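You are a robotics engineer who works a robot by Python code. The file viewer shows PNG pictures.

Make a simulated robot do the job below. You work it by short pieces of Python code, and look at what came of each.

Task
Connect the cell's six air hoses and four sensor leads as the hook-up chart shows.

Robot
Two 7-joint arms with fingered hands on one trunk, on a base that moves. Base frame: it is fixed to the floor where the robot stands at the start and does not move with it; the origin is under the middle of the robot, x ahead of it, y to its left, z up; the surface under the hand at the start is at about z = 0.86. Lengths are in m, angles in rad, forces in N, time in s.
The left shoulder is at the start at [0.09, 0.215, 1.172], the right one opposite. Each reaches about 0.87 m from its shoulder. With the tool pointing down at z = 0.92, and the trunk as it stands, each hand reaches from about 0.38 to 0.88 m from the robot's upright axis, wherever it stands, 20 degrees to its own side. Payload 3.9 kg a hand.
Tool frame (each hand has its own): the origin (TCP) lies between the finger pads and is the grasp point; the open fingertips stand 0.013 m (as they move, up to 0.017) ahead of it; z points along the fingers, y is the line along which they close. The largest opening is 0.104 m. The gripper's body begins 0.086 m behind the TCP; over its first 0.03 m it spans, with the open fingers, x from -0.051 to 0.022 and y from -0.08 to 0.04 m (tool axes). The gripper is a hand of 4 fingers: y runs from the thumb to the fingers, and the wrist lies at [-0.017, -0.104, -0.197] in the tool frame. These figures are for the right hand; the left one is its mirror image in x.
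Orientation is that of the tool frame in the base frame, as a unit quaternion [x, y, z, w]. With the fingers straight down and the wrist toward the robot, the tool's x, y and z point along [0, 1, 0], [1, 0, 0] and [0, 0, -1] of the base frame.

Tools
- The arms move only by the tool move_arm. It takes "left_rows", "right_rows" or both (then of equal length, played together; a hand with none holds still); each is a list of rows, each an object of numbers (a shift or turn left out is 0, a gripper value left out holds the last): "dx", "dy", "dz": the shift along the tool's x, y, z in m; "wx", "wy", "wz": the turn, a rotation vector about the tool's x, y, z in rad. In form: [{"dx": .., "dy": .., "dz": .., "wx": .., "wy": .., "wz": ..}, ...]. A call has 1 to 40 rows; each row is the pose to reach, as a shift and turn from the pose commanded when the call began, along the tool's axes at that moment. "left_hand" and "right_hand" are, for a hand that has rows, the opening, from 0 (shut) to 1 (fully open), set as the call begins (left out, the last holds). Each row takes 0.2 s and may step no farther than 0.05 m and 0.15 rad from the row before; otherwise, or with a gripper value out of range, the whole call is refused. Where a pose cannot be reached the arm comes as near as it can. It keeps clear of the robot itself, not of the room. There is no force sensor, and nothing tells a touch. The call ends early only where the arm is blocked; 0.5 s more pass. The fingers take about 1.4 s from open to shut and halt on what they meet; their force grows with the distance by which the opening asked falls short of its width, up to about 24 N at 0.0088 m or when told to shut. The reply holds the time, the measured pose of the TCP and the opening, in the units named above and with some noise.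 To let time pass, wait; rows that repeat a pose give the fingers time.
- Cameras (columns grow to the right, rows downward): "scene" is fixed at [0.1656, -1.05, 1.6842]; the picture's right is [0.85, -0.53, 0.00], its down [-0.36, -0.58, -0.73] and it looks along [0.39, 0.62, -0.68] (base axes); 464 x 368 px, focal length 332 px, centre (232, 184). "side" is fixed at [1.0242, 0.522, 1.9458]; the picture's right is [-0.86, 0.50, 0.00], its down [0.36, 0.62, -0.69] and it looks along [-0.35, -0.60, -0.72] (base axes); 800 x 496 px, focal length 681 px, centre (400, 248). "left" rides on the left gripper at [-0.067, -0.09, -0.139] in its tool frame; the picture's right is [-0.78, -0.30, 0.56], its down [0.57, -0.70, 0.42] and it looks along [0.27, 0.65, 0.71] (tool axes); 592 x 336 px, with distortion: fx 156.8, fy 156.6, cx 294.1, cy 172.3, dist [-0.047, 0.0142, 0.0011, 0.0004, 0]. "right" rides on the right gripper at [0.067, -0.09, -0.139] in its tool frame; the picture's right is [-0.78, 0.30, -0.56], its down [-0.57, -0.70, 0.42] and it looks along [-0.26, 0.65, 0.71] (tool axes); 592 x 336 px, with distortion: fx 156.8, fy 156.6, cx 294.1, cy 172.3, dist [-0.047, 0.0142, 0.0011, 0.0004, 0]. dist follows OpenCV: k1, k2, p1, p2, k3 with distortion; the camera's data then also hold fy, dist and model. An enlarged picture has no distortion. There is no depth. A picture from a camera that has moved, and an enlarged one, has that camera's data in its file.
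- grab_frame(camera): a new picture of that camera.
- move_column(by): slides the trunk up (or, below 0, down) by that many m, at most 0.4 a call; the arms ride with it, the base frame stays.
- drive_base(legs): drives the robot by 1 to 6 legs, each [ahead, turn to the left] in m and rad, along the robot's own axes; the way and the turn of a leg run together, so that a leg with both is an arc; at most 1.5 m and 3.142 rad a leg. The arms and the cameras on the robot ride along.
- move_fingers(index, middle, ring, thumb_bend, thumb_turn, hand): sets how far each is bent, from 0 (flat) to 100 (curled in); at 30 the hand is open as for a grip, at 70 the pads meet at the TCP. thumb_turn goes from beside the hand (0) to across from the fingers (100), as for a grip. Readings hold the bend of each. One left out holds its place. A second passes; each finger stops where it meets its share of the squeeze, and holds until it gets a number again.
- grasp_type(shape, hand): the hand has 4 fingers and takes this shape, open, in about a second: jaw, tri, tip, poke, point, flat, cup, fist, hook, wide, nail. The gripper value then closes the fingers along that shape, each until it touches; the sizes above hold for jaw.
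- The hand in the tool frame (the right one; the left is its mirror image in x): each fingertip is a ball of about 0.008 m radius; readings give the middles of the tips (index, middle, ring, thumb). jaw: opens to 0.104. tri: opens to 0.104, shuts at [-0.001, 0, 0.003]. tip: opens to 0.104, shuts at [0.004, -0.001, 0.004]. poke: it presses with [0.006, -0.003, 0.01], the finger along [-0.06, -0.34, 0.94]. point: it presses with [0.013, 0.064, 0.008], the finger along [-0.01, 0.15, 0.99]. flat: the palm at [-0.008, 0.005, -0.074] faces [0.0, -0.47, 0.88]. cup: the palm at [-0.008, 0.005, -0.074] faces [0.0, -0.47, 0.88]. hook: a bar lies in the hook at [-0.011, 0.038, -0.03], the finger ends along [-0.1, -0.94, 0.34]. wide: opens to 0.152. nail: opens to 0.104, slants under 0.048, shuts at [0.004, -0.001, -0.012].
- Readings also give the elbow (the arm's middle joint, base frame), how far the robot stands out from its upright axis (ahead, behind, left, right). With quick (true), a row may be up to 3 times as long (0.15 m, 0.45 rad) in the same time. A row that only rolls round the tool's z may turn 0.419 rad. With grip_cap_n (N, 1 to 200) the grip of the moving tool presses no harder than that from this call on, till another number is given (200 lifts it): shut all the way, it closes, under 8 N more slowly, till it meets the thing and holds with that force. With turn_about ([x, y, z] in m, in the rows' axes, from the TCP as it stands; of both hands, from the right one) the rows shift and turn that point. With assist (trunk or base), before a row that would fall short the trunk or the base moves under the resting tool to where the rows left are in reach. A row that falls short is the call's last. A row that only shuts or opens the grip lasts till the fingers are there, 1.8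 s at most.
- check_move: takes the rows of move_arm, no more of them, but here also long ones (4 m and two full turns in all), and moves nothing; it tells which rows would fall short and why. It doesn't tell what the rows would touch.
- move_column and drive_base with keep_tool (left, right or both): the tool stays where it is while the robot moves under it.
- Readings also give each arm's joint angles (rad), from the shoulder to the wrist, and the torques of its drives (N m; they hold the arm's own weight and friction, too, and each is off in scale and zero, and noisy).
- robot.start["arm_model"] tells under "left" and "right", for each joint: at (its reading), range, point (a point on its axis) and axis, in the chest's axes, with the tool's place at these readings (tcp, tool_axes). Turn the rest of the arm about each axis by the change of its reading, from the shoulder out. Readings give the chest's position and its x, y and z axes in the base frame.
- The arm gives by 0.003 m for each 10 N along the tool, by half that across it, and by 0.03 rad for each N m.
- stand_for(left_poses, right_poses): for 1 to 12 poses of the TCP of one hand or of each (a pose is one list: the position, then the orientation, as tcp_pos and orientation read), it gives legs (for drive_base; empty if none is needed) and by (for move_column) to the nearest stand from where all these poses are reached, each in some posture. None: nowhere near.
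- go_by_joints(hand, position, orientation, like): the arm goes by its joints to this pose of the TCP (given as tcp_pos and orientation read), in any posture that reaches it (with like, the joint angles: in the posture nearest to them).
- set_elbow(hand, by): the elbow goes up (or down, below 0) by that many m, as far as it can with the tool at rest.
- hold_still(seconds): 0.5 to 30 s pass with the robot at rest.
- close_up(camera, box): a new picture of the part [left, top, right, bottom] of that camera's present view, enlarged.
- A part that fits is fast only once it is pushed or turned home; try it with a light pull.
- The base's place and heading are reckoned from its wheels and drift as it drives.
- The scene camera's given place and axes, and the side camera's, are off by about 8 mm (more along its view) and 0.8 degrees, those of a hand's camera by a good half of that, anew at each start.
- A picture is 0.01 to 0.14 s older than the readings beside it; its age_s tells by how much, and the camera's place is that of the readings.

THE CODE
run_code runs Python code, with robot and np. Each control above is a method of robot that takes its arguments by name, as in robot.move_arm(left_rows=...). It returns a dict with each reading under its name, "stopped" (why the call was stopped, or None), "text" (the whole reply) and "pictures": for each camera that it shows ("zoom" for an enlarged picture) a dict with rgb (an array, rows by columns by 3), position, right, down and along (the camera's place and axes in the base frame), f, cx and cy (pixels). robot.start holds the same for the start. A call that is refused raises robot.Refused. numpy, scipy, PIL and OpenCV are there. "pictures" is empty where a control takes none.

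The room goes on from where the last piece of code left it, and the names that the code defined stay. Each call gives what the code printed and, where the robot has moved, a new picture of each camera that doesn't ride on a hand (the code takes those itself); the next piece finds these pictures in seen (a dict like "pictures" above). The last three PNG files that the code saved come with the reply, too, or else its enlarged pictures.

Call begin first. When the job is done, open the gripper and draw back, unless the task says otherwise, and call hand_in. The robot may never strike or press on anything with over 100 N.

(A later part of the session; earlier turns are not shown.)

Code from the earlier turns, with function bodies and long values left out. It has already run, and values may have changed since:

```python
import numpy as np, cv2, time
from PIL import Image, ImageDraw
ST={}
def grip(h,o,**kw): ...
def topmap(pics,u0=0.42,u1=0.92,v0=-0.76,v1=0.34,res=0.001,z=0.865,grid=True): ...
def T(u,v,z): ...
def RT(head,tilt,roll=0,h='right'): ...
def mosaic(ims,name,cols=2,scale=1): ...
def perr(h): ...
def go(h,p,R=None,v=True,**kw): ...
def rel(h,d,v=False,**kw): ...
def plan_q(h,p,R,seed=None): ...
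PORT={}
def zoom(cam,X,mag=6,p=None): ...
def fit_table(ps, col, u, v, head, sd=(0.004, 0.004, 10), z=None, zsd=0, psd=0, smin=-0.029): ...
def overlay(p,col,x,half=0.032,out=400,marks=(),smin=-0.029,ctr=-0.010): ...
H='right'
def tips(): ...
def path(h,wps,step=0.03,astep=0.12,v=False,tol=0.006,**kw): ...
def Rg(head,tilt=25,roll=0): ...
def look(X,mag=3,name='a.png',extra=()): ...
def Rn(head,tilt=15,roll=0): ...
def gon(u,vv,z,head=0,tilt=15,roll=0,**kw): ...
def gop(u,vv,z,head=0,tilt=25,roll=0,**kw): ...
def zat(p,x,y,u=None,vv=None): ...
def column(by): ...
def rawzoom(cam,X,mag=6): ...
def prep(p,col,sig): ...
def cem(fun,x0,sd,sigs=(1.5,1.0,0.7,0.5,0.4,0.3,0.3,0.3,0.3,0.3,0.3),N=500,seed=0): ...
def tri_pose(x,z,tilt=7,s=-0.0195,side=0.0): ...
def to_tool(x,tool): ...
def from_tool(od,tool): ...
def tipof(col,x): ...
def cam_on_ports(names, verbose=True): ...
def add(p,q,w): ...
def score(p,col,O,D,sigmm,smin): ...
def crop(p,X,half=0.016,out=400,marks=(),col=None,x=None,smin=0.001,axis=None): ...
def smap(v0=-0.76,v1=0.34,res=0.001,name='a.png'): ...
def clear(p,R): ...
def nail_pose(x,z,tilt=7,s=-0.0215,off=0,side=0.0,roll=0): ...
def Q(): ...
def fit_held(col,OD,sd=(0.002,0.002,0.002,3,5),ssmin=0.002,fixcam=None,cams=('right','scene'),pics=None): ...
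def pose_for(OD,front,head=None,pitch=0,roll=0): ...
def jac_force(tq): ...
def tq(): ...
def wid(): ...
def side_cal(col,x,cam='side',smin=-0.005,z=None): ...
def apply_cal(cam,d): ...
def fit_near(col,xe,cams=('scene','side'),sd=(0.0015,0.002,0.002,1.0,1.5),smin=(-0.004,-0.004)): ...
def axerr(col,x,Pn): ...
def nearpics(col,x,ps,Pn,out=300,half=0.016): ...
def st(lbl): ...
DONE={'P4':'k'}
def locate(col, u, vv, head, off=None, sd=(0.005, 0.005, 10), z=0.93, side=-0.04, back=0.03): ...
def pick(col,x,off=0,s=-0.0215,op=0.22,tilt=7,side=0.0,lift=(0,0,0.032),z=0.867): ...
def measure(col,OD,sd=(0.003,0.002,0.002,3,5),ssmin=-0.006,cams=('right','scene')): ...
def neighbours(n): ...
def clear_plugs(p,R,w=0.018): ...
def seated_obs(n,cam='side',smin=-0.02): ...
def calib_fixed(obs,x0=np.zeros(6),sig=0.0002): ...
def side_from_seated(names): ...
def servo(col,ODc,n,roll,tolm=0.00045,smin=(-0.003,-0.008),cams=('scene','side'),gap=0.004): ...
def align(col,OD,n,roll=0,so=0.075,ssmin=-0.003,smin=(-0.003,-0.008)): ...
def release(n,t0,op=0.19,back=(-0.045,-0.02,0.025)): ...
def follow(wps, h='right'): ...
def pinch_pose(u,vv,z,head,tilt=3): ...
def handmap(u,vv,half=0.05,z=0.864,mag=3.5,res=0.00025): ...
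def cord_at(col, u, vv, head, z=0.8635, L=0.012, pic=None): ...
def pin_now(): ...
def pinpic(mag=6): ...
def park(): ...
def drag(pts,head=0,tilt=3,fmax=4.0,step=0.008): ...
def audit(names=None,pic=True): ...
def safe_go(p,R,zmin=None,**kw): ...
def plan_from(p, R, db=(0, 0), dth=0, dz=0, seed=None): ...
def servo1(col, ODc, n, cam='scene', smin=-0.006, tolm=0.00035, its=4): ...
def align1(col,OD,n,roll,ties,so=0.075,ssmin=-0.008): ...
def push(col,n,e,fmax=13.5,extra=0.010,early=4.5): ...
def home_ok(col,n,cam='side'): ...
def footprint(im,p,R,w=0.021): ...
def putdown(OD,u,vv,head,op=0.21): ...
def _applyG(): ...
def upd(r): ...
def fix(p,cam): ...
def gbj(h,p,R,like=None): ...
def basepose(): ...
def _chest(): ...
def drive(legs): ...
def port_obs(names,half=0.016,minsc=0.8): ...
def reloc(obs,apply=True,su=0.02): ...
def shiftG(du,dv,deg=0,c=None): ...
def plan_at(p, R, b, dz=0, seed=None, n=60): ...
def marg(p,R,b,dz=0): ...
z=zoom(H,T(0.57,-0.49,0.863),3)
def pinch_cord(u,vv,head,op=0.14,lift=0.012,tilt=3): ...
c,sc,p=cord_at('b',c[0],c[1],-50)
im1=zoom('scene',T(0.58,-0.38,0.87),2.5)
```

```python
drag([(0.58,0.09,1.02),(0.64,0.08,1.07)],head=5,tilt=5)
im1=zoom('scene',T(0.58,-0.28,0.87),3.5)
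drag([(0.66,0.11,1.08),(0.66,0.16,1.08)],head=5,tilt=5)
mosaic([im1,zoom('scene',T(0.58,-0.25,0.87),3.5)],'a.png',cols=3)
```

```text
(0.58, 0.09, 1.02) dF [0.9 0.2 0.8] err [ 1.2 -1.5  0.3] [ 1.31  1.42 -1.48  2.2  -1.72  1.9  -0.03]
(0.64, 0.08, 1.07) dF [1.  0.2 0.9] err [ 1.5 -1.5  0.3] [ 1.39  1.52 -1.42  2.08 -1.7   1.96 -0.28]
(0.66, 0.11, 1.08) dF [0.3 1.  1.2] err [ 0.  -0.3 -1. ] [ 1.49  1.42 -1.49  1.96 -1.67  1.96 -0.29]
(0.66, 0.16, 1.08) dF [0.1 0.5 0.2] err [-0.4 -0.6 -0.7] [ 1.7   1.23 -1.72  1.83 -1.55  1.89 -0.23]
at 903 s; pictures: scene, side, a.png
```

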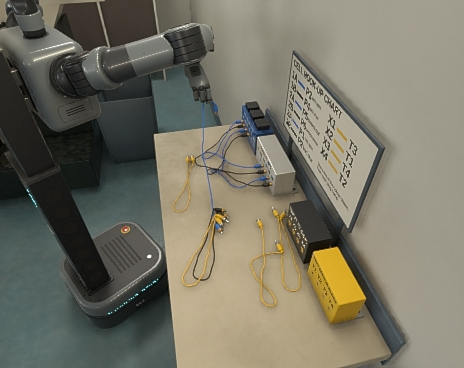

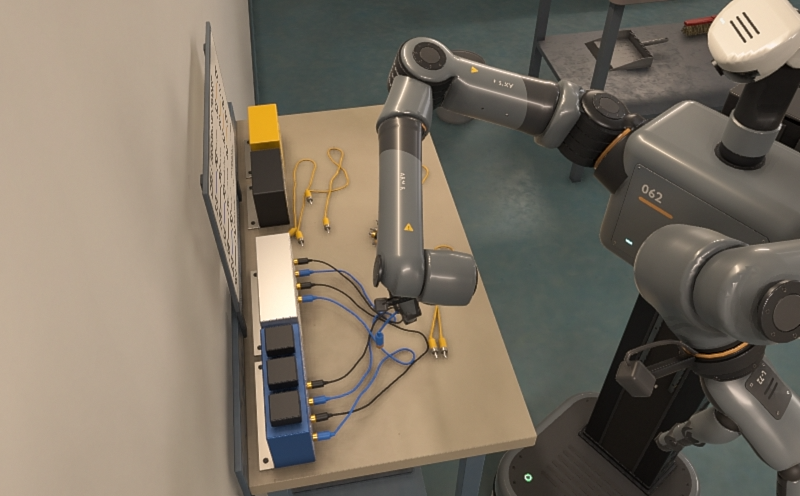

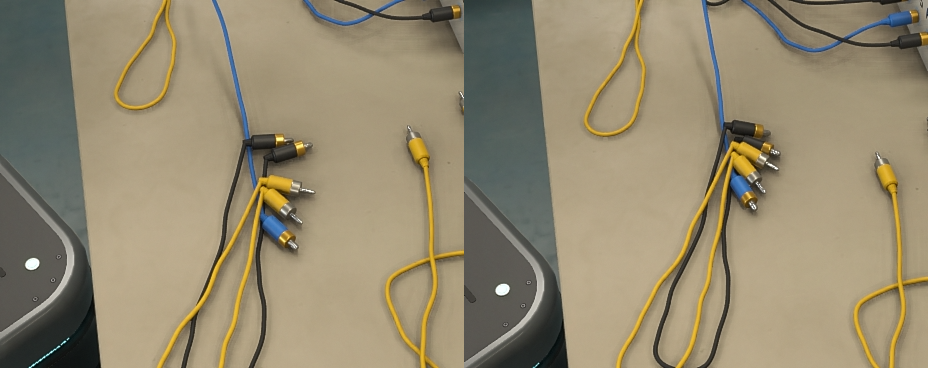

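```python
drag([(0.66,0.02,1.08)],head=5,tilt=5,step=0.015)
column(0.11)
drag([(0.65,-0.12,1.21)],head=5,tilt=5,step=0.015)
column(0.11)
im1=zoom('scene',T(0.60,-0.25,0.90),4)
drag([(0.645,-0.16,1.355)],head=5,tilt=5,step=0.008)
mosaic([im1,zoom('scene',T(0.60,-0.25,0.90),4)],'a.png',cols=3)
```

```text
(0.66, 0.02, 1.08) dF [-0.  -1.4 -2.9] err [ 0.4 -0.7 -0.7] [ 1.69  1.73 -1.79  2.11 -1.73  1.84 -0.45]
column [-0.824, 0.116] (array([ 0.0028,  0.0005, -0.0023]), array([-0.0044, -0.0005, -0.0062]))
(0.65, -0.12, 1.21) dF [ 1.6 -1.2 -3.9] err [ 1.4 -1.   0.6] [ 1.66  2.28 -1.74  2.23 -1.92  1.8  -0.89]
column [-0.934, 0.006] (array([ 0.0009, -0.0003, -0.0016]), array([-0.0045, -0.0005, -0.0042]))
(0.645, -0.16, 1.355) dF [ 1.  -0.8 -1.6] err [ 1.2 -0.2 -1.7] [ 1.57  2.43 -1.59  2.22 -1.89  1.78 -1.06]
at 915 s; pictures: scene, side, a.png
```

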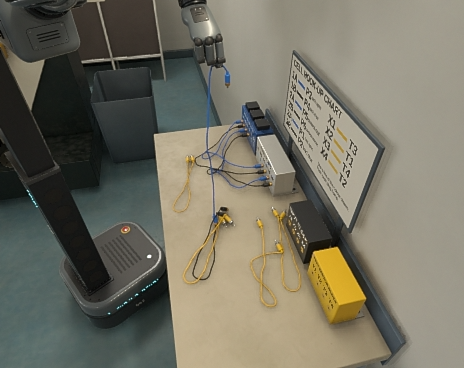

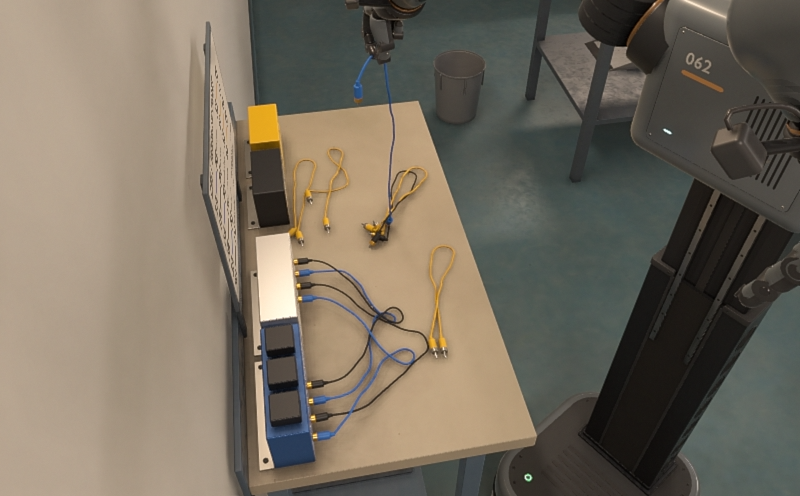

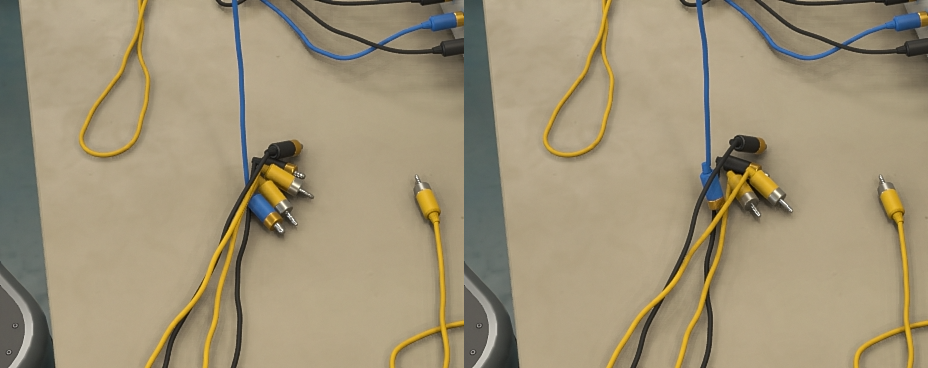

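```python
drag([(0.64,-0.15,1.385),(0.635,-0.11,1.395)],head=5,tilt=5,step=0.008)
mosaic([zoom('scene',T(0.60,-0.2,0.90),4),zoom('side',T(0.60,-0.2,0.90),6)],'a.png',cols=3)
```

```text
(0.64, -0.15, 1.385) dF [-0.  -0.2 -0.1] err [ 0.6 -0.6 -0.6] [ 1.53  2.43 -1.46  2.22 -1.82  1.84 -1.08]
(0.635, -0.11, 1.395) dF [-0.5 -0.1  0. ] err [ 1.7 -0.7 -0.6] [ 1.47  2.33 -1.35  2.25 -1.74  1.91 -0.96]
at 920 s; pictures: scene, side, a.png
```

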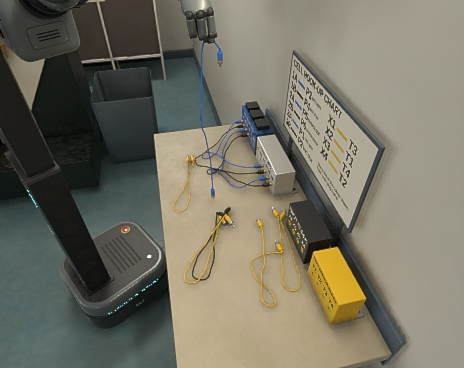

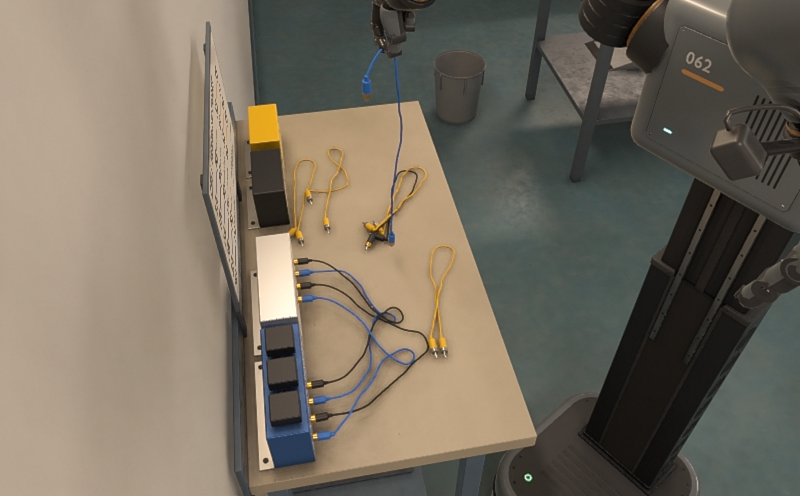

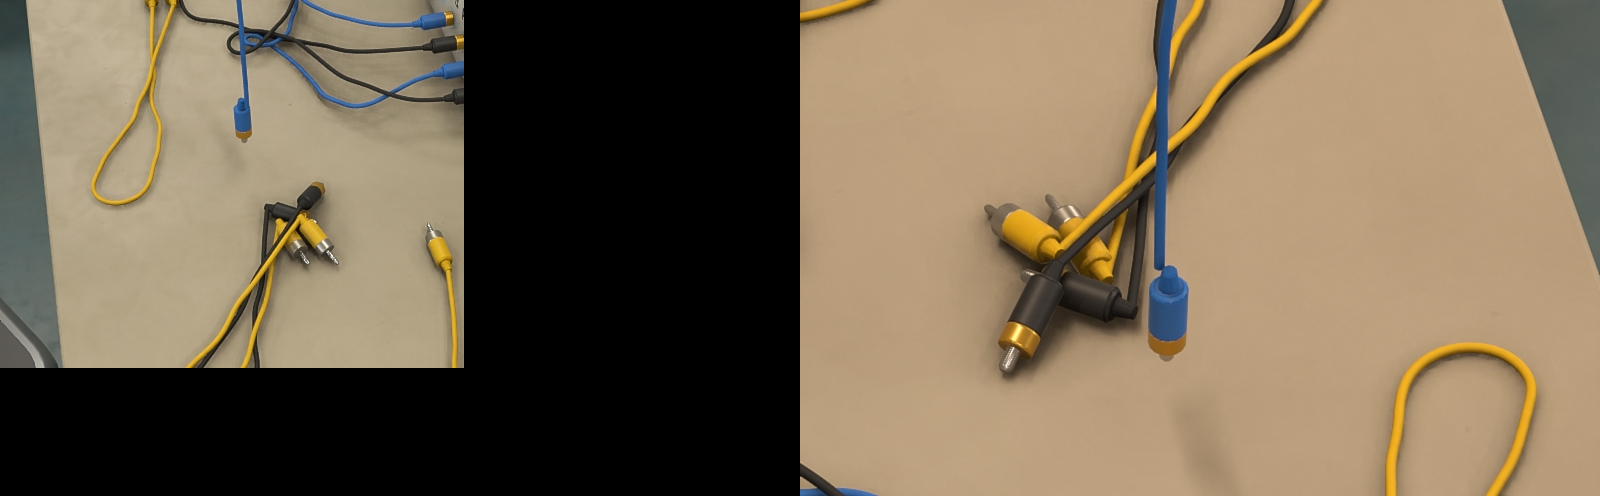

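```python
drag([(0.655,-0.11,1.375),(0.645,-0.09,1.345),(0.61,-0.02,1.30),(0.56,0.06,1.22),(0.53,0.13,1.16)],head=10,tilt=5,step=0.012)
column(-0.11)
drag([(0.52,0.19,1.05)],head=15,tilt=5,step=0.015)
column(-0.10)
mosaic([zoom('scene',T(0.58,0.05,0.88),2.5),pinpic(2.5)],'a.png',cols=3)
```

```text
(0.655, -0.11, 1.375) dF [0.7 0.1 0.2] err [ 0.  -0.1  0.8] [ 1.44  2.31 -1.39  2.22 -1.78  1.8  -1.02]
(0.645, -0.09, 1.345) dF [-0.6 -0.1  0. ] err [ 0.4  0.4 -1.4] [ 1.4   2.25 -1.42  2.28 -1.8   1.76 -0.9 ]
(0.61, -0.02, 1.3) dF [-1.3 -0.3  1.3] err [0.5 1.1 1.1] [ 1.34  2.   -1.42  2.37 -1.78  1.82 -0.54]
(0.56, 0.06, 1.22) dF [-1.3  0.1  1.2] err [-0.2 -2.  -2.6] [ 1.24  1.51 -1.51  2.33 -1.84  1.83 -0.07]
(0.53, 0.13, 1.16) dF [-0.6  1.   3.5] err [ 1.   0.4 -1.5] [ 1.25  1.11 -1.62  2.14 -1.83  1.81  0.16]
column [-0.824, 0.116] (array([ 0.0014, -0.0004, -0.0003]), array([ 0.0033,  0.0018, -0.0025]))
(0.52, 0.19, 1.05) dF [-0.2  1.   1.8] err [-0.1  0.3 -1.4] [ 1.38  0.88 -1.7   2.01 -1.75  1.79  0.18]
column [-0.724, 0.216] (array([-0.0015, -0.0011, -0.0007]), array([-0.0004,  0.0011, -0.0036]))
at 938 s; pictures: scene, side, a.png
```

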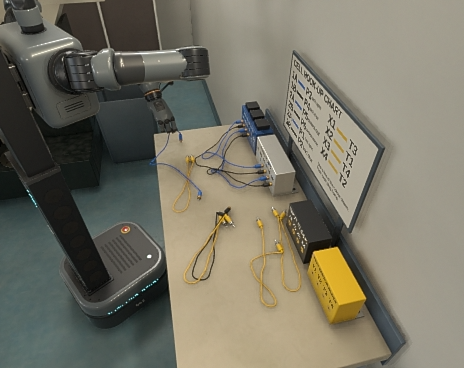

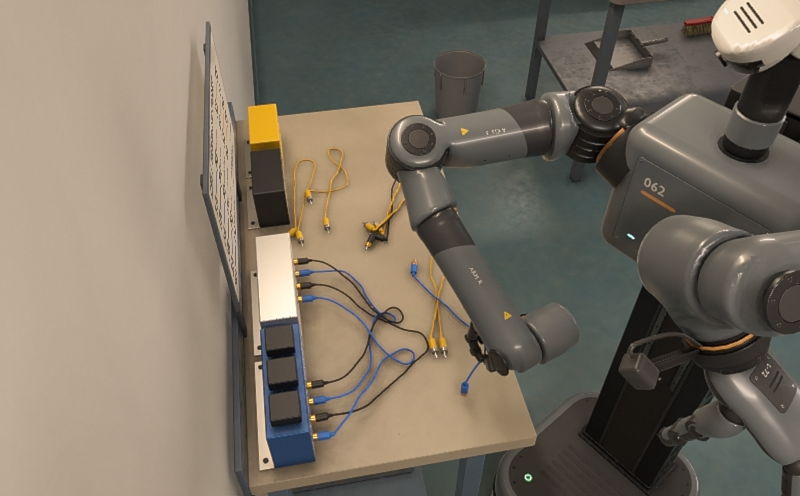

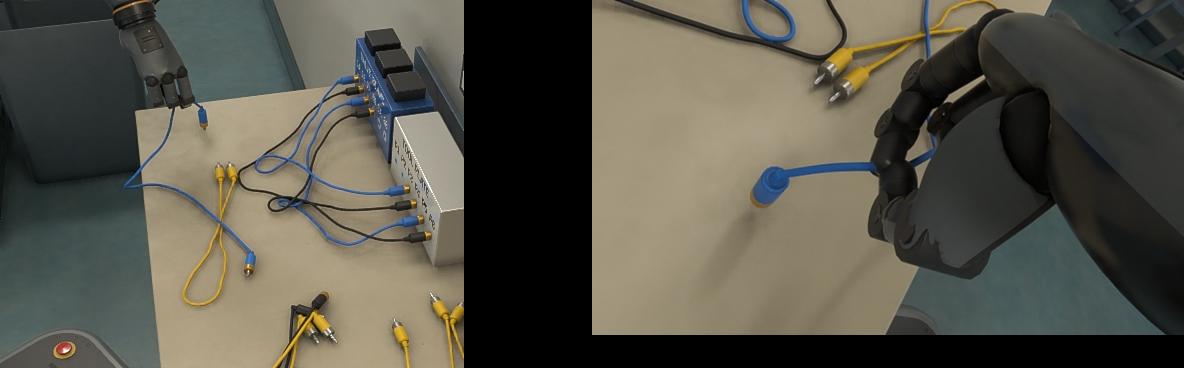

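```python
drag([(0.60,0.225,0.95),(0.60,0.225,0.925),(0.59,0.222,0.905),(0.575,0.218,0.885),(0.568,0.216,0.870)],head=12,tilt=4,step=0.008)
grip(H,0.16,grip_cap_n=5);rel(H,[0,0,0.015],step=0.005);rel(H,[0,0,0.04])
im=pinpic(2.5)
path(H,[(T(0.66,0.1,1.02),RT(0,7)),(T(0.74,-0.30,1.06),RT(-5,10,0))]);smap(-0.55,0.32,0.0008)
```

```text
(0.6, 0.225, 0.95) dF [0.9 1.1 2.1] err [-0.5  0.4 -1.9] [ 1.42  0.86 -1.68  1.72 -1.73  1.76 -0.07]
(0.6, 0.225, 0.925) dF [-0.2 -0.2  0.2] err [ 0.9  1.5 -2.7] [ 1.38  0.82 -1.7   1.67 -1.76  1.73 -0.06]
(0.59, 0.222, 0.905) dF [-0.2 -0.1 -0.4] err [-0.2  0.3 -2.2] [ 1.35  0.79 -1.72  1.67 -1.78  1.71 -0.02]
(0.575, 0.218, 0.885) dF [ 0.  -0.1  0.7] err [ 0.4  0.8 -2.3] [ 1.31  0.76 -1.74  1.67 -1.8   1.68  0.02]
(0.568, 0.216, 0.87) dF [-0.2 -0.1 -0.5] err [-0.9  1.5 -1.6] [ 1.28  0.74 -1.75  1.66 -1.82  1.67  0.04]
at 955 s; pictures: scene, side, a.png
```

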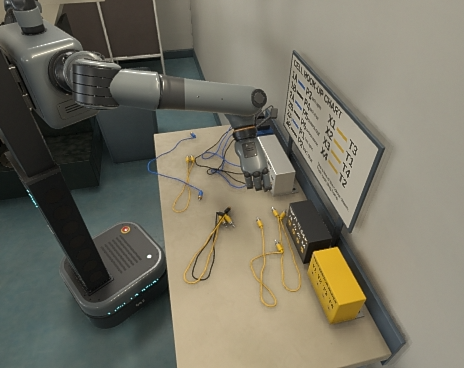

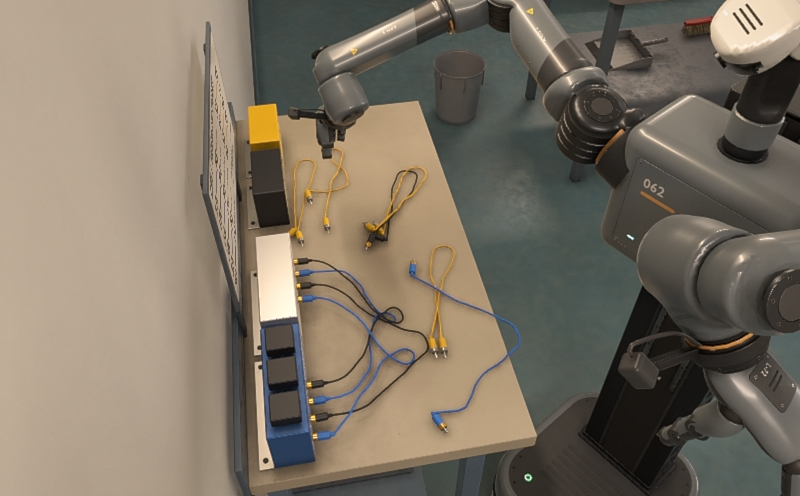

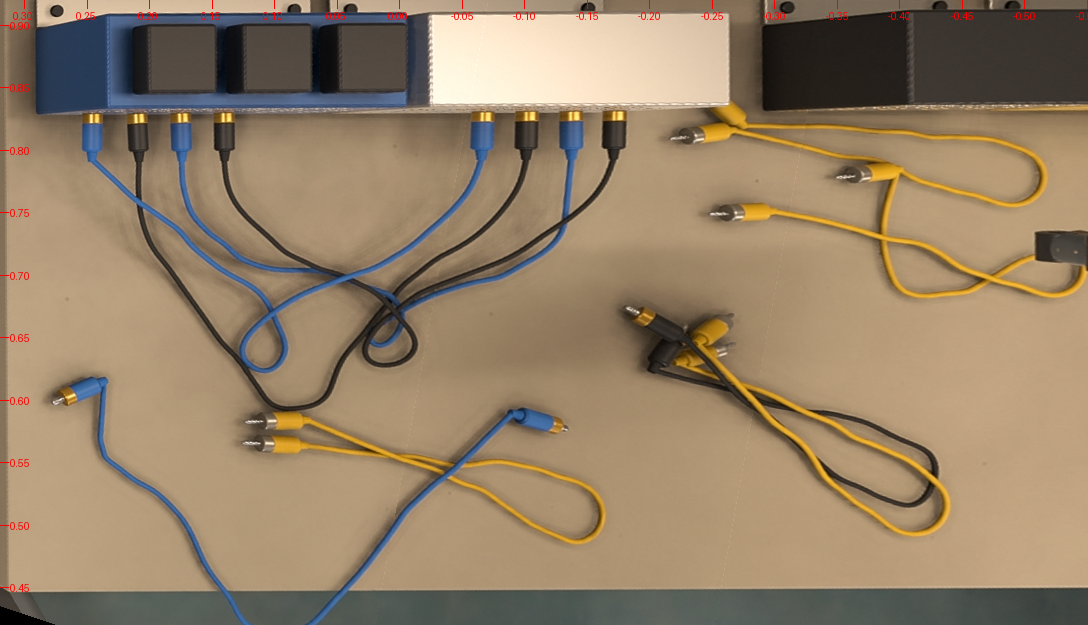

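```python
path(H,[(T(0.64,-0.15,1.0),RT(-60,8))],step=0.03)
gbj(H,T(0.60,-0.11,0.96),RT(-100,10))
x1,z1=locate('b',0.579,-0.128,-105,off=10,back=0.01,side=-0.02,sd=(0.004,0.004,8))
FP=z1;mosaic([footprint(Image.fromarray(z1['rgb']),*nail_pose(x1,0.867,off=10,s=-0.021,tilt=9)),overlay(z1,'b',x1,out=336)],'a.png')
```

```text
right gbj [ 0.6001 -0.109   0.9594] (array([ 0.0001,  0.001 , -0.0006]), array([-0.0057,  0.0006, -0.0056])) [1.176, 1.885, -1.868, 1.723, -1.049, 1.499, 0.602]
located [   0.5805   -0.1255    0.8683 -105.8543    0.    ] 0.94 [ 1.1   1.83 -1.91  1.77 -1.01  1.33  0.74]
at 959 s; pictures: scene, side, a.png
```

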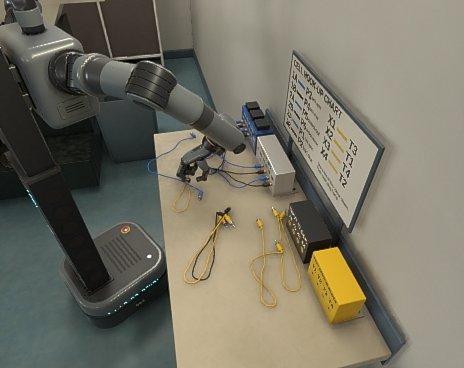

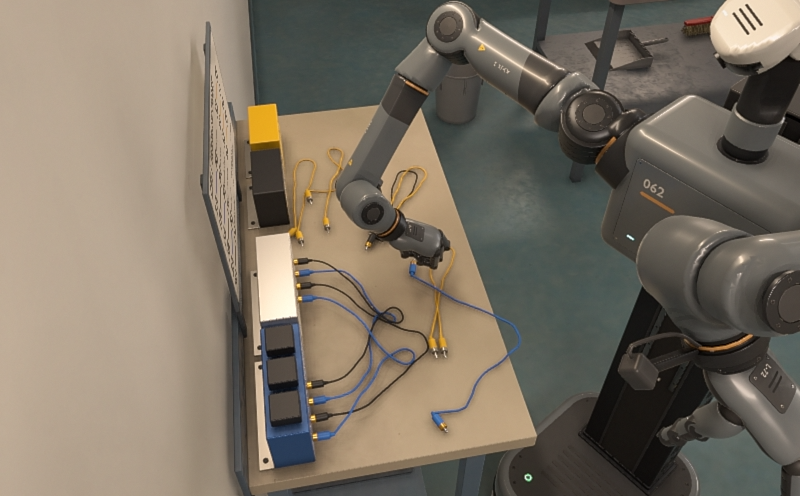

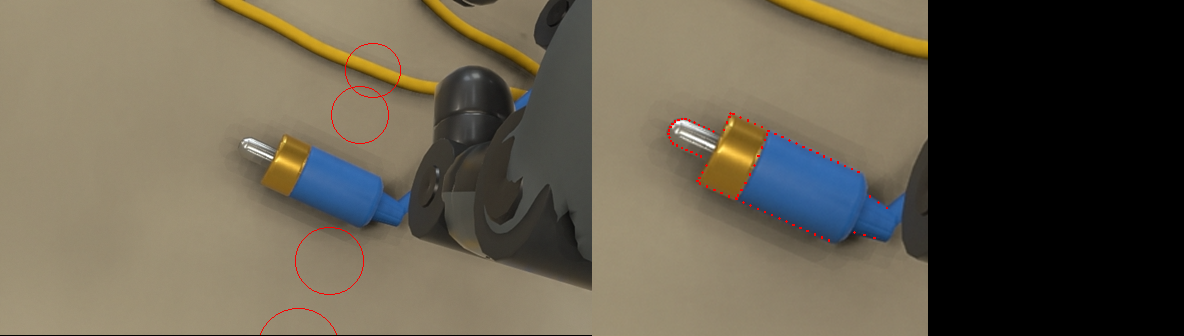

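```python
OD=pick('b',x1,off=11,tilt=9,s=-0.021,op=0.20,side=0.001,z=0.8675)
print(OD,Q())
if OD is not None:
    OD0=OD;im0=pinpic(3)
    path(H,[pose_for(OD0,[0.60,-0.12,0.93],-100),pose_for(OD0,[0.64,-0.06,0.97],-50),pose_for(OD0,[0.69,0.04,0.98],0),pose_for(OD0,[0.735,0.125,0.94],0,roll=25)],step=0.015,astep=0.08)
    OD,ims=measure('b',OD,ssmin=-0.004,sd=(0.003,0.003,0.003,6,5),cams=('right','scene','side'));mosaic(ims+[cv2.resize(im0['rgb'],(528,300))[:,100:400]],'a.png',cols=4);print(Q())
    print(clear(*pose_for(OD,PORT['3A'],roll=25)),clear_plugs(*pose_for(OD,PORT['3A'],roll=25)))
```

```text
pick: Fz -1.5 ez 0.0005 widths 0.0125 0.0094 0.0062
(array([ 0.0246, -0.0065, -0.0096]), array([ 0.9574, -0.2601,  0.1251])) [ 1.02  1.76 -1.9   1.65 -0.95  1.28  0.6 ]
held [ 0.7362  0.1256  0.9381  1.9496 -1.5989] 0.83 (array([ 0.0243, -0.0072, -0.0083]), array([ 0.9458, -0.2787,  0.1669])) 0.0062
[ 1.26  1.38 -1.64  1.67 -1.54  1.3  -0.2 ]
(0.0048, 8) (0.0043, 22, '2B')
at 973 s; pictures: scene, side, a.png
```

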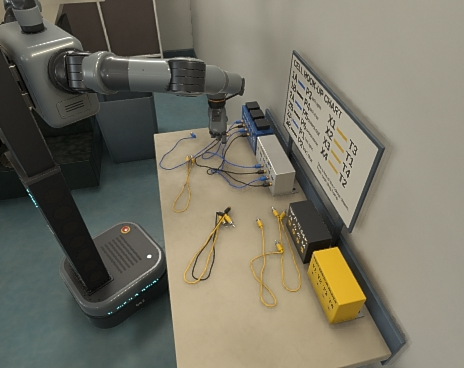

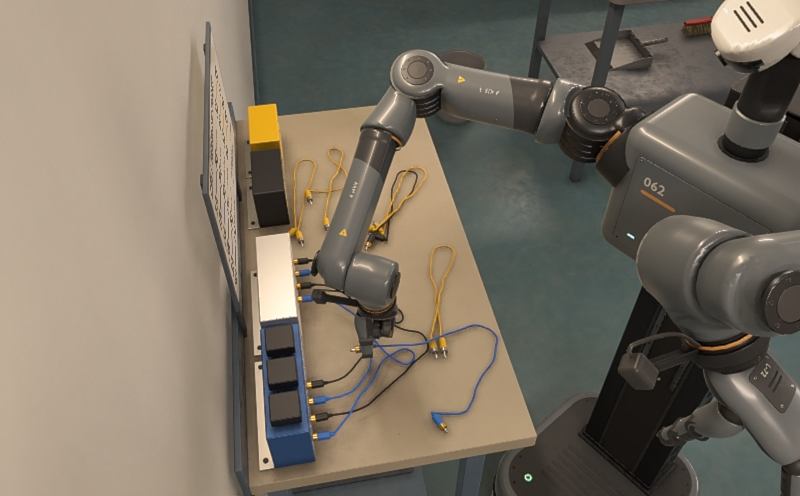

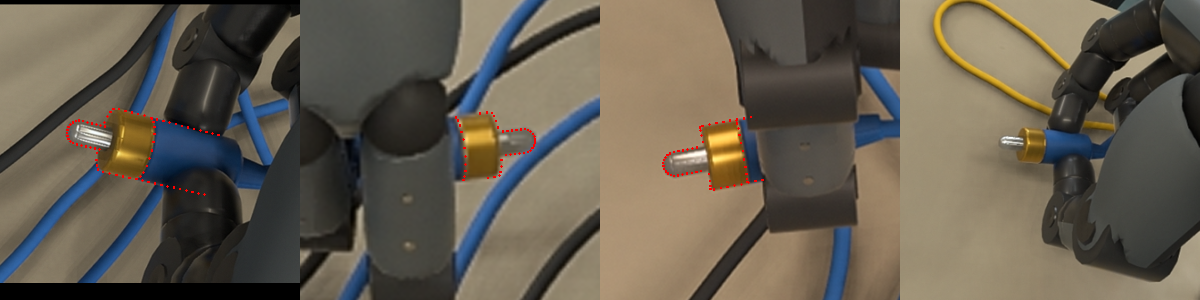

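```python
ODc,e=align('b',OD,'3A',roll=25,so=0.06)
t0=None
if np.hypot(*e[1:])<0.0006:
    t0=push('b','3A',e)
    if t0 is not None: print(home_ok('b','3A'))
```

```text
clear (0.0048, 8) (0.0043, 22, '2B')
standoff [0.7679 0.1263 0.9007 0.5848 0.8497] 0.79 (array([ 0.0237, -0.0068, -0.008 ]), array([ 0.9467, -0.2839,  0.152 ])) 0.0062 [ 1.2   1.28 -1.64  1.5  -1.57  1.24 -0.24]
near [0.9 0.7] [0.63, 0.67] [-4.75  0.37  0.61]
near [1.  0.9] [0.62, 0.67] [-4.73  0.55  0.56]
near [2.  1.4] [0.62, 0.68] [-5.18  0.51 -0.48]
near [2.2 1.5] [0.63, 0.67] [-4.92  0.11 -0.16]
push -3:0.2 -1:0.4 1:1.1 3:2.1 5:3.9 7:5.6 9:7.2 11:8.9 13:7.8 15:8.5 17:10.6 19:12.5 F [12.5  1.4 -0.8] [-0.0071 -0.0014  0.001 ] 0.0057
collar vs port [ 0.47 -0.14  0.12] 0.43
False
at 986 s; pictures: scene, side, a.png, b.png
```

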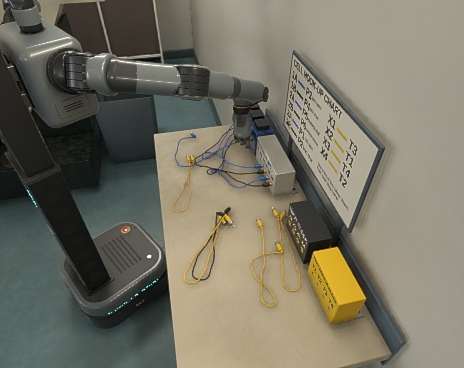

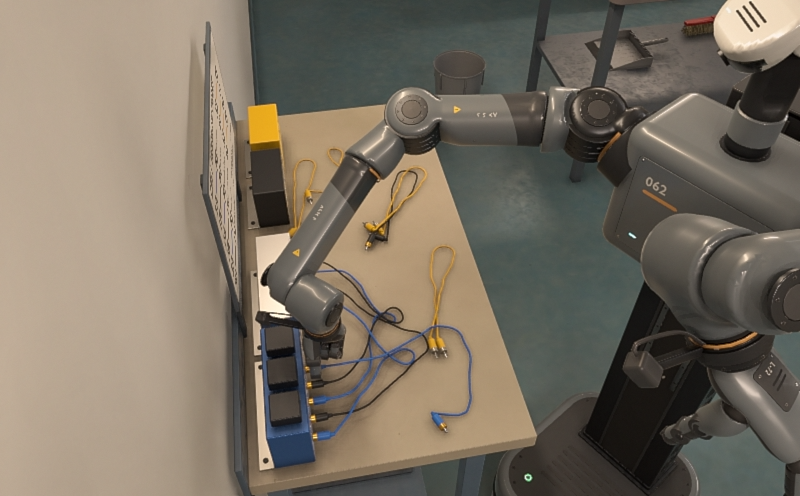

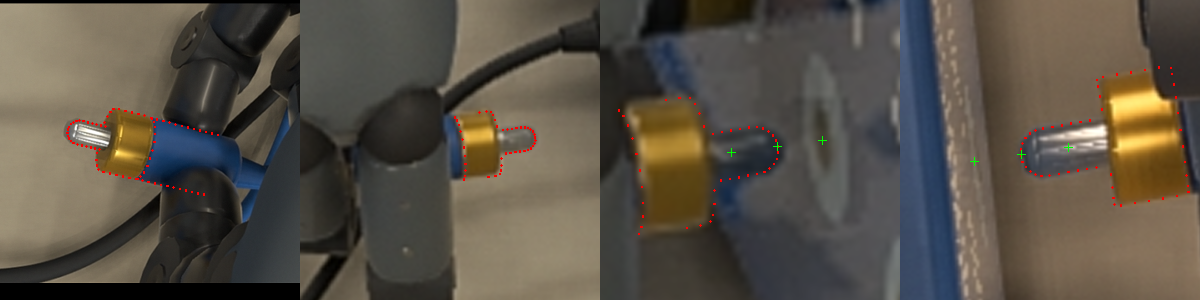

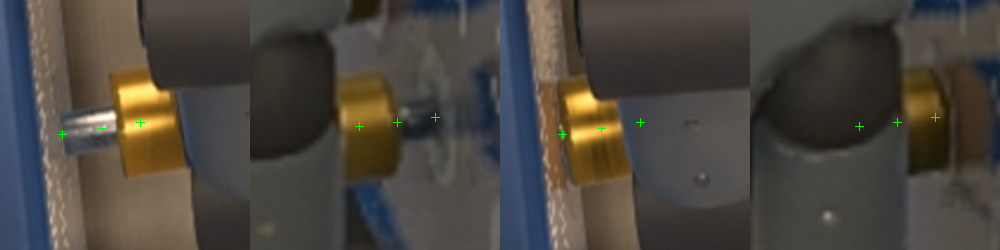

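```python
release('3A',t0);DONE['3A']='b'
path(H,[(T(0.70,0.05,1.02),RT(0,8,0)),(T(0.58,-0.16,1.0),RT(-50,8))],step=0.03)
z=zoom(H,T(0.60,-0.30,0.863),3)
topmap([z],u0=0.47,u1=0.72,v0=-0.46,v1=-0.14,res=0.0003,z=0.866).save('a.png')
```

```text
pull [5.1, 3.4, 1.7, -2.0]
at 996 s; pictures: scene, side, c.png, a.png
```

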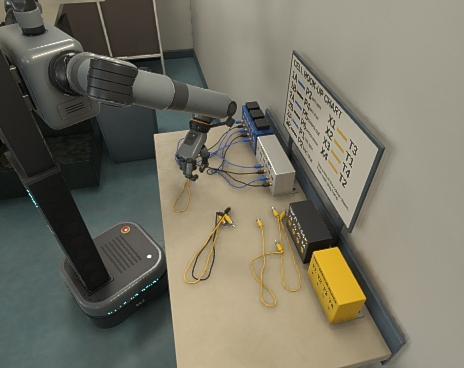

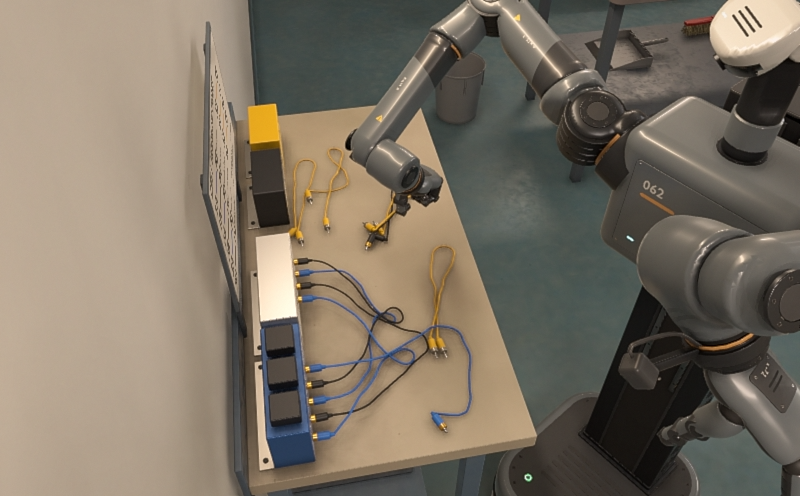

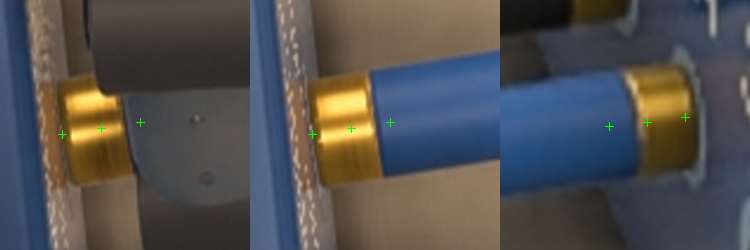

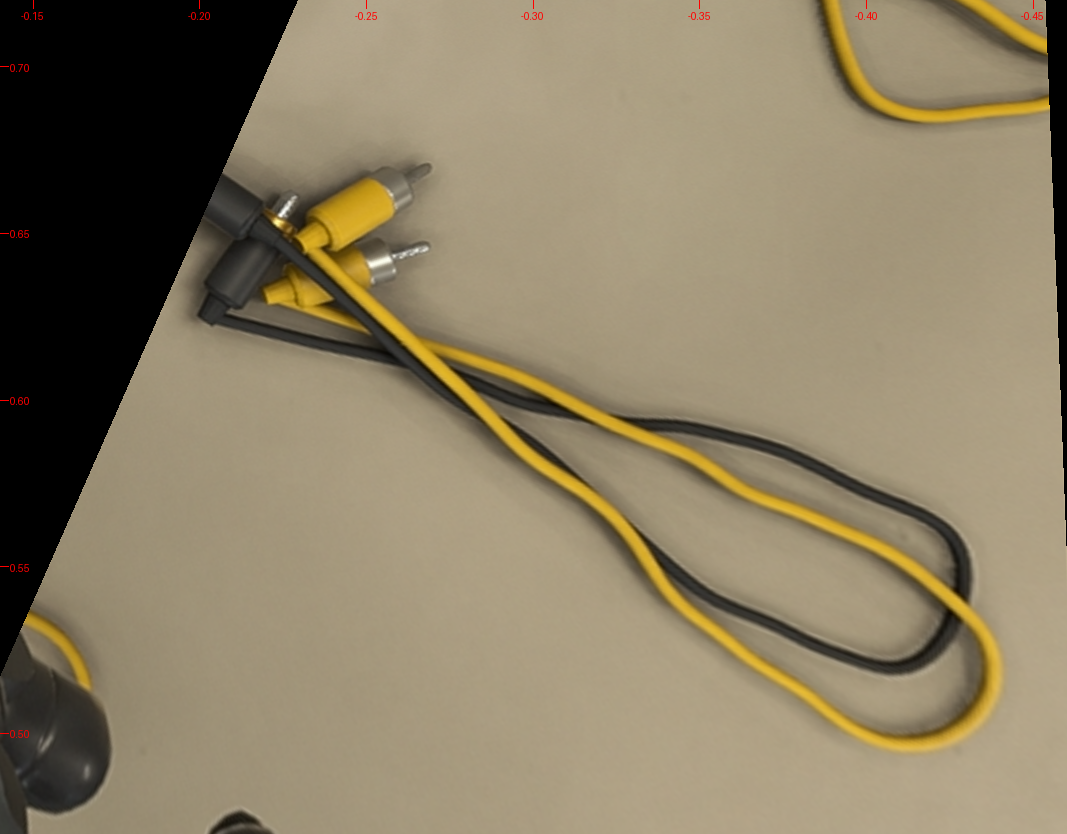

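```python
print([(hd,float(marg(*pinch_pose(0.498,-0.42,0.867,hd),basepose()))) for hd in (-50,-75,-100,-130)])
grip(H,0.14)
go(H,*pinch_pose(0.50,-0.39,0.93,-80,6))
c,sc,p=cord_at('y',0.4975,-0.419,-80,z=0.8635,L=0.009);print(c,sc)
FP=p;im0=footprint(Image.fromarray(p['rgb']),*pinch_pose(c[0],c[1],0.8665,-80),w=0.013)
pinch_cord(c[0],c[1],-80,op=0.125,tilt=4,lift=0.025)
mosaic([im0,pinpic(3)],'a.png')
```

```text
[(-50, 0.56), (-75, 0.64), (-100, 0.72), (-130, 0.65)]
right at [ 0.4973 -0.386   0.9157] err [-0.0011  0.0011 -0.0012] [ 0.0026 -0.0001 -0.0034] q [ 1.01  2.17 -2.22  1.51 -1.2   1.2  -0.35]
[ 0.4948 -0.4195  0.8635] 0.9873628476086784
Fz -4.098093688359703 [0.0011 0.0011 0.0017]
width 0.0021 [ 0.0083  0.0047 -0.0121  0.0006 -0.0113 -0.0136]
width 0.0002 [ 0.0068  0.0019 -0.0125  0.0007 -0.01   -0.0134]
at 1005 s; pictures: scene, side, a.png
```

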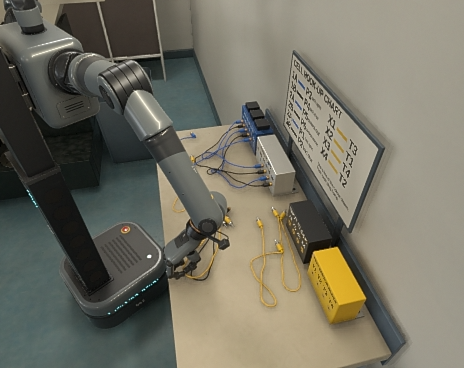

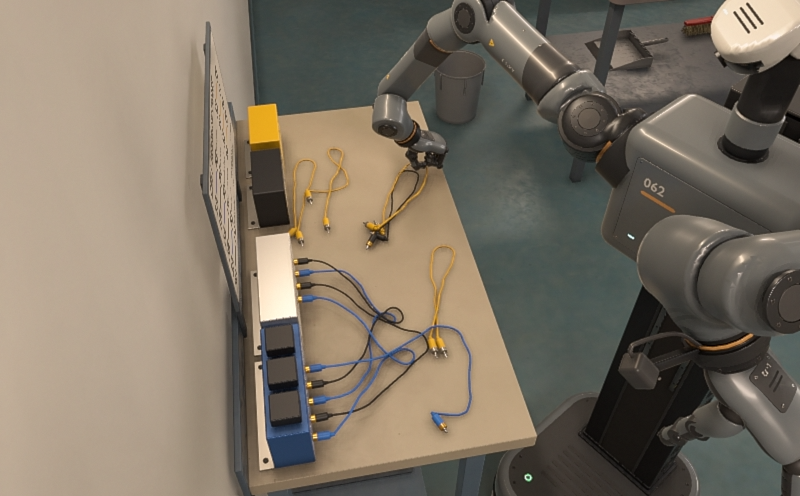

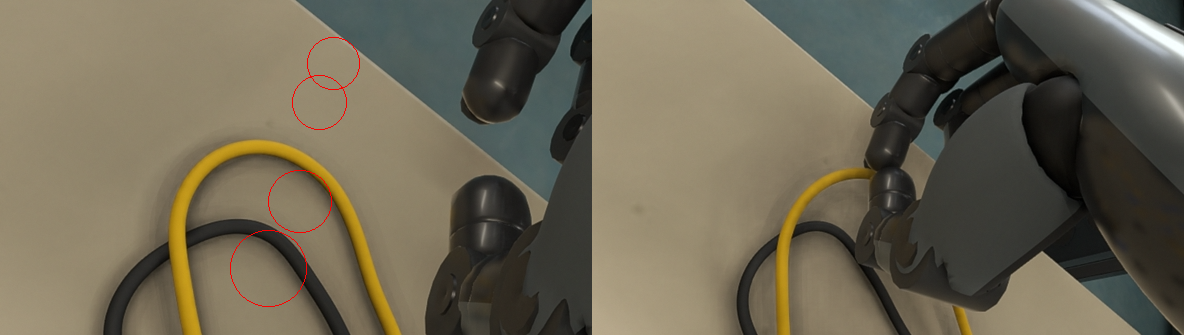

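```python
drag([(0.52,-0.41,0.95),(0.57,-0.38,1.03),(0.62,-0.34,1.08)],head=-70,tilt=4,step=0.012)
im1=zoom('scene',T(0.62,-0.28,0.92),4)
column(0.06);column(0.05)
mosaic([im1,zoom('scene',T(0.62,-0.28,0.92),4)],'a.png',cols=3)
```

```text
(0.52, -0.41, 0.95) dF [1.5 0.8 2.8] err [0.7 0.7 1.1] [ 0.93  2.19 -2.11  1.48 -1.24  1.21 -0.54]
(0.57, -0.38, 1.03) dF [1.4 0.7 3.8] err [-0.1  0.3  1.6] [ 0.94  2.28 -1.83  1.5  -1.31  1.49 -0.51]
column [-0.785, 0.155] (array([-0.0009, -0.0001, -0.0007]), array([ 0.0027,  0.0025, -0.0008]))
column [-0.835, 0.105] (array([-0.0008, -0.0001, -0.0016]), array([0.0008, 0.0034, 0.0006]))
at 1012 s; pictures: scene, side, a.png
```

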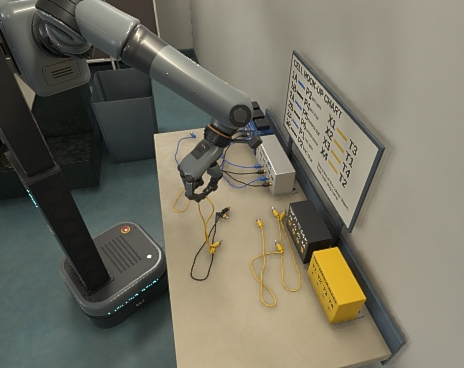

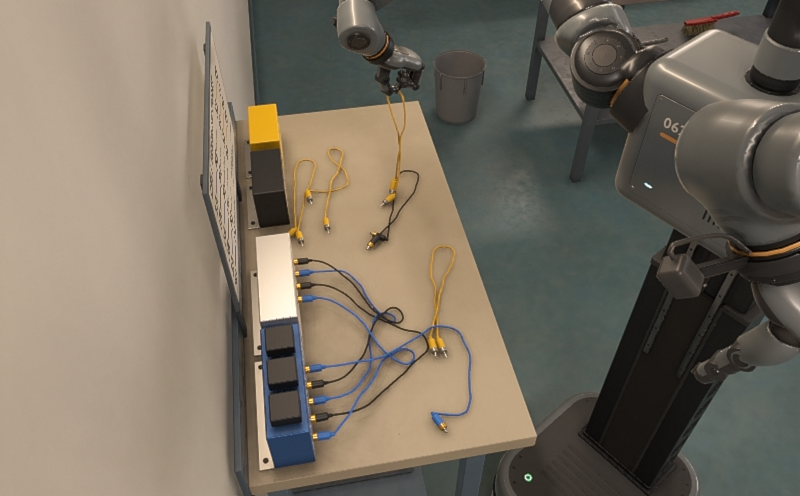

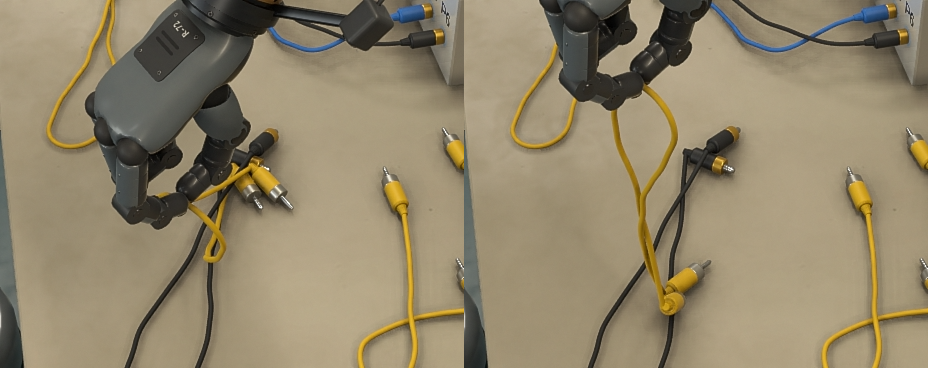

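```python
print(pin_now(),ST['chest position'])
print([(pt,float(marg(*pinch_pose(*pt,-50,6),basepose()))) for pt in ((0.60,-0.58,1.19),(0.58,-0.56,1.19),(0.55,-0.55,1.10))])
drag([(0.575,-0.39,1.19),(0.58,-0.48,1.19),(0.59,-0.57,1.19),(0.59,-0.575,1.15),(0.57,-0.55,1.11)],head=-50,tilt=6,step=0.012,fmax=7)
column(-0.11)
drag([(0.53,-0.51,0.96),(0.50,-0.48,0.90),(0.495,-0.475,0.872)],head=-55,tilt=4,step=0.012,fmax=7)
grip(H,0.16,grip_cap_n=5);rel(H,[0,0,0.015],step=0.005);rel(H,[0,0,0.05])
path(H,[(T(0.60,-0.25,0.99),RT(0,8))],step=0.03)
z=zoom(H,T(0.64,-0.22,0.868),4);mosaic([z],'a.png')
```

```text
[ 0.57 -0.38  1.14] [0.17447416354298145, 0.09499145192453687, 1.3812]
[((0.6, -0.58, 1.19), 0.51), ((0.58, -0.56, 1.19), 0.39), ((0.55, -0.55, 1.1), 0.49)]
(0.575, -0.39, 1.19) dF [ 1.2 -0.8  0.4] err [-1.7  1.8 -0.1] [ 0.91  2.46 -1.68  1.68 -1.51  1.46 -0.74]
(0.58, -0.48, 1.19) dF [ 0.  -0.9 -0.5] err [-0.1  0.6 -0.2] [ 0.94  2.36 -1.83  1.35 -1.46  1.35 -0.98]
(0.59, -0.57, 1.19) dF [-0.3 -2.1 -1.3] err [-0.7 -0.5  0.7] [ 0.97  2.15 -2.09  0.88 -1.2   1.24 -1.28]
(0.59, -0.575, 1.15) dF [-0.7 -0.5 -0.2] err [-1.2 -1.7  1.3] [ 0.95  2.05 -2.25  0.84 -1.03  1.13 -1.29]
(0.57, -0.55, 1.11) dF [-0.5  1.   0.1] err [-0.9 -1.8  0.3] [ 0.92  2.08 -2.24  1.03 -1.11  1.04 -1.15]
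column [-0.725, 0.215] (array([-0.0011, -0.0011,  0.0006]), array([-0.0006, -0.0022,  0.0006]))
(0.53, -0.51, 0.96) dF [-0.8  1.1  1. ] err [-1.3 -1.6 -0.3] [ 0.8   2.1  -2.19  1.21 -1.1   0.99 -0.99]
(0.5, -0.48, 0.9) dF [-1.2 -0.6 -1.8] err [-1.8 -1.   1.1] [ 0.74  2.02 -2.25  1.33 -1.1   0.83 -0.85]
(0.495, -0.475, 0.872) dF [-0.7 -0.3 -1.4] err [-0.1 -0.8  1.1] [ 0.7   1.93 -2.28  1.31 -1.03  0.76 -0.83]
at 1033 s; pictures: scene, side, a.png
```

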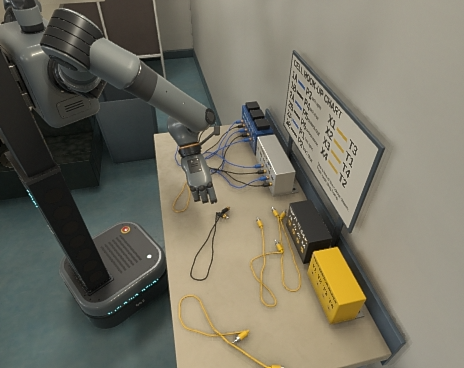

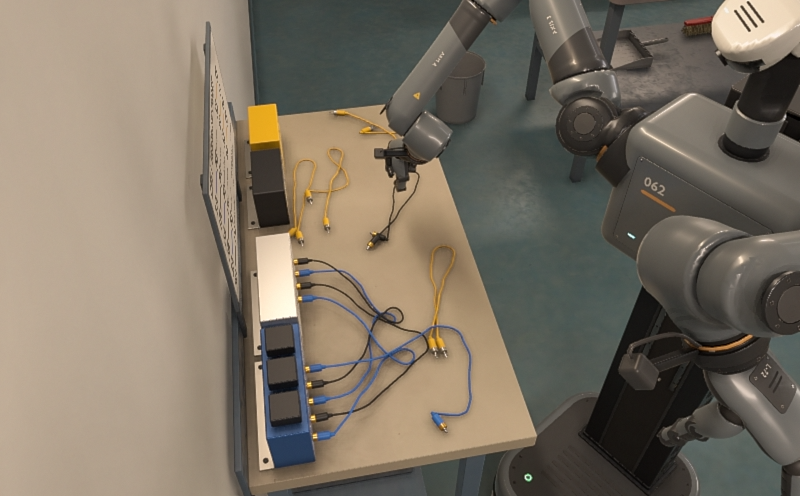

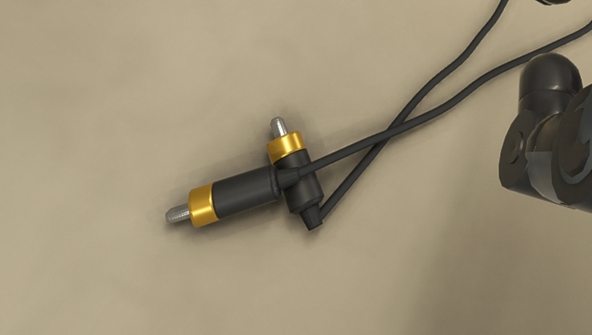

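```python
xa,sc=fit_table(z,'k',0.668,-0.192,60,sd=(0.004,0.004,8),z=0.869,zsd=0.0,psd=6);print(xa,sc)
xb,sc=fit_table(z,'k',0.655,-0.225,-38,sd=(0.004,0.004,8));print(xb,sc)
FP=z
mosaic([footprint(Image.fromarray(z['rgb']),*nail_pose(xa,0.867,off=10,s=-0.012,tilt=9)),overlay(z,'k',xa,out=336),overlay(z,'k',xb,out=336)],'a.png',cols=3)
print(plan_q(H,*nail_pose(xa,0.867,off=10,s=-0.012,tilt=9))[:3])
```

```text
[  0.667   -0.1898   0.869   41.9684 -12.4658] 0.8710130660905939
[  0.6525  -0.2255   0.8683 -38.5869  -0.    ] 0.7271455945290844
(array([ 0.3535,  1.9677, -1.3381,  2.0308, -2.6395,  0.7629, -0.5833]), np.float64(5.3446977022634234e-14), np.float64(0.2228826855225403))
at 1033 s; pictures: a.png
```

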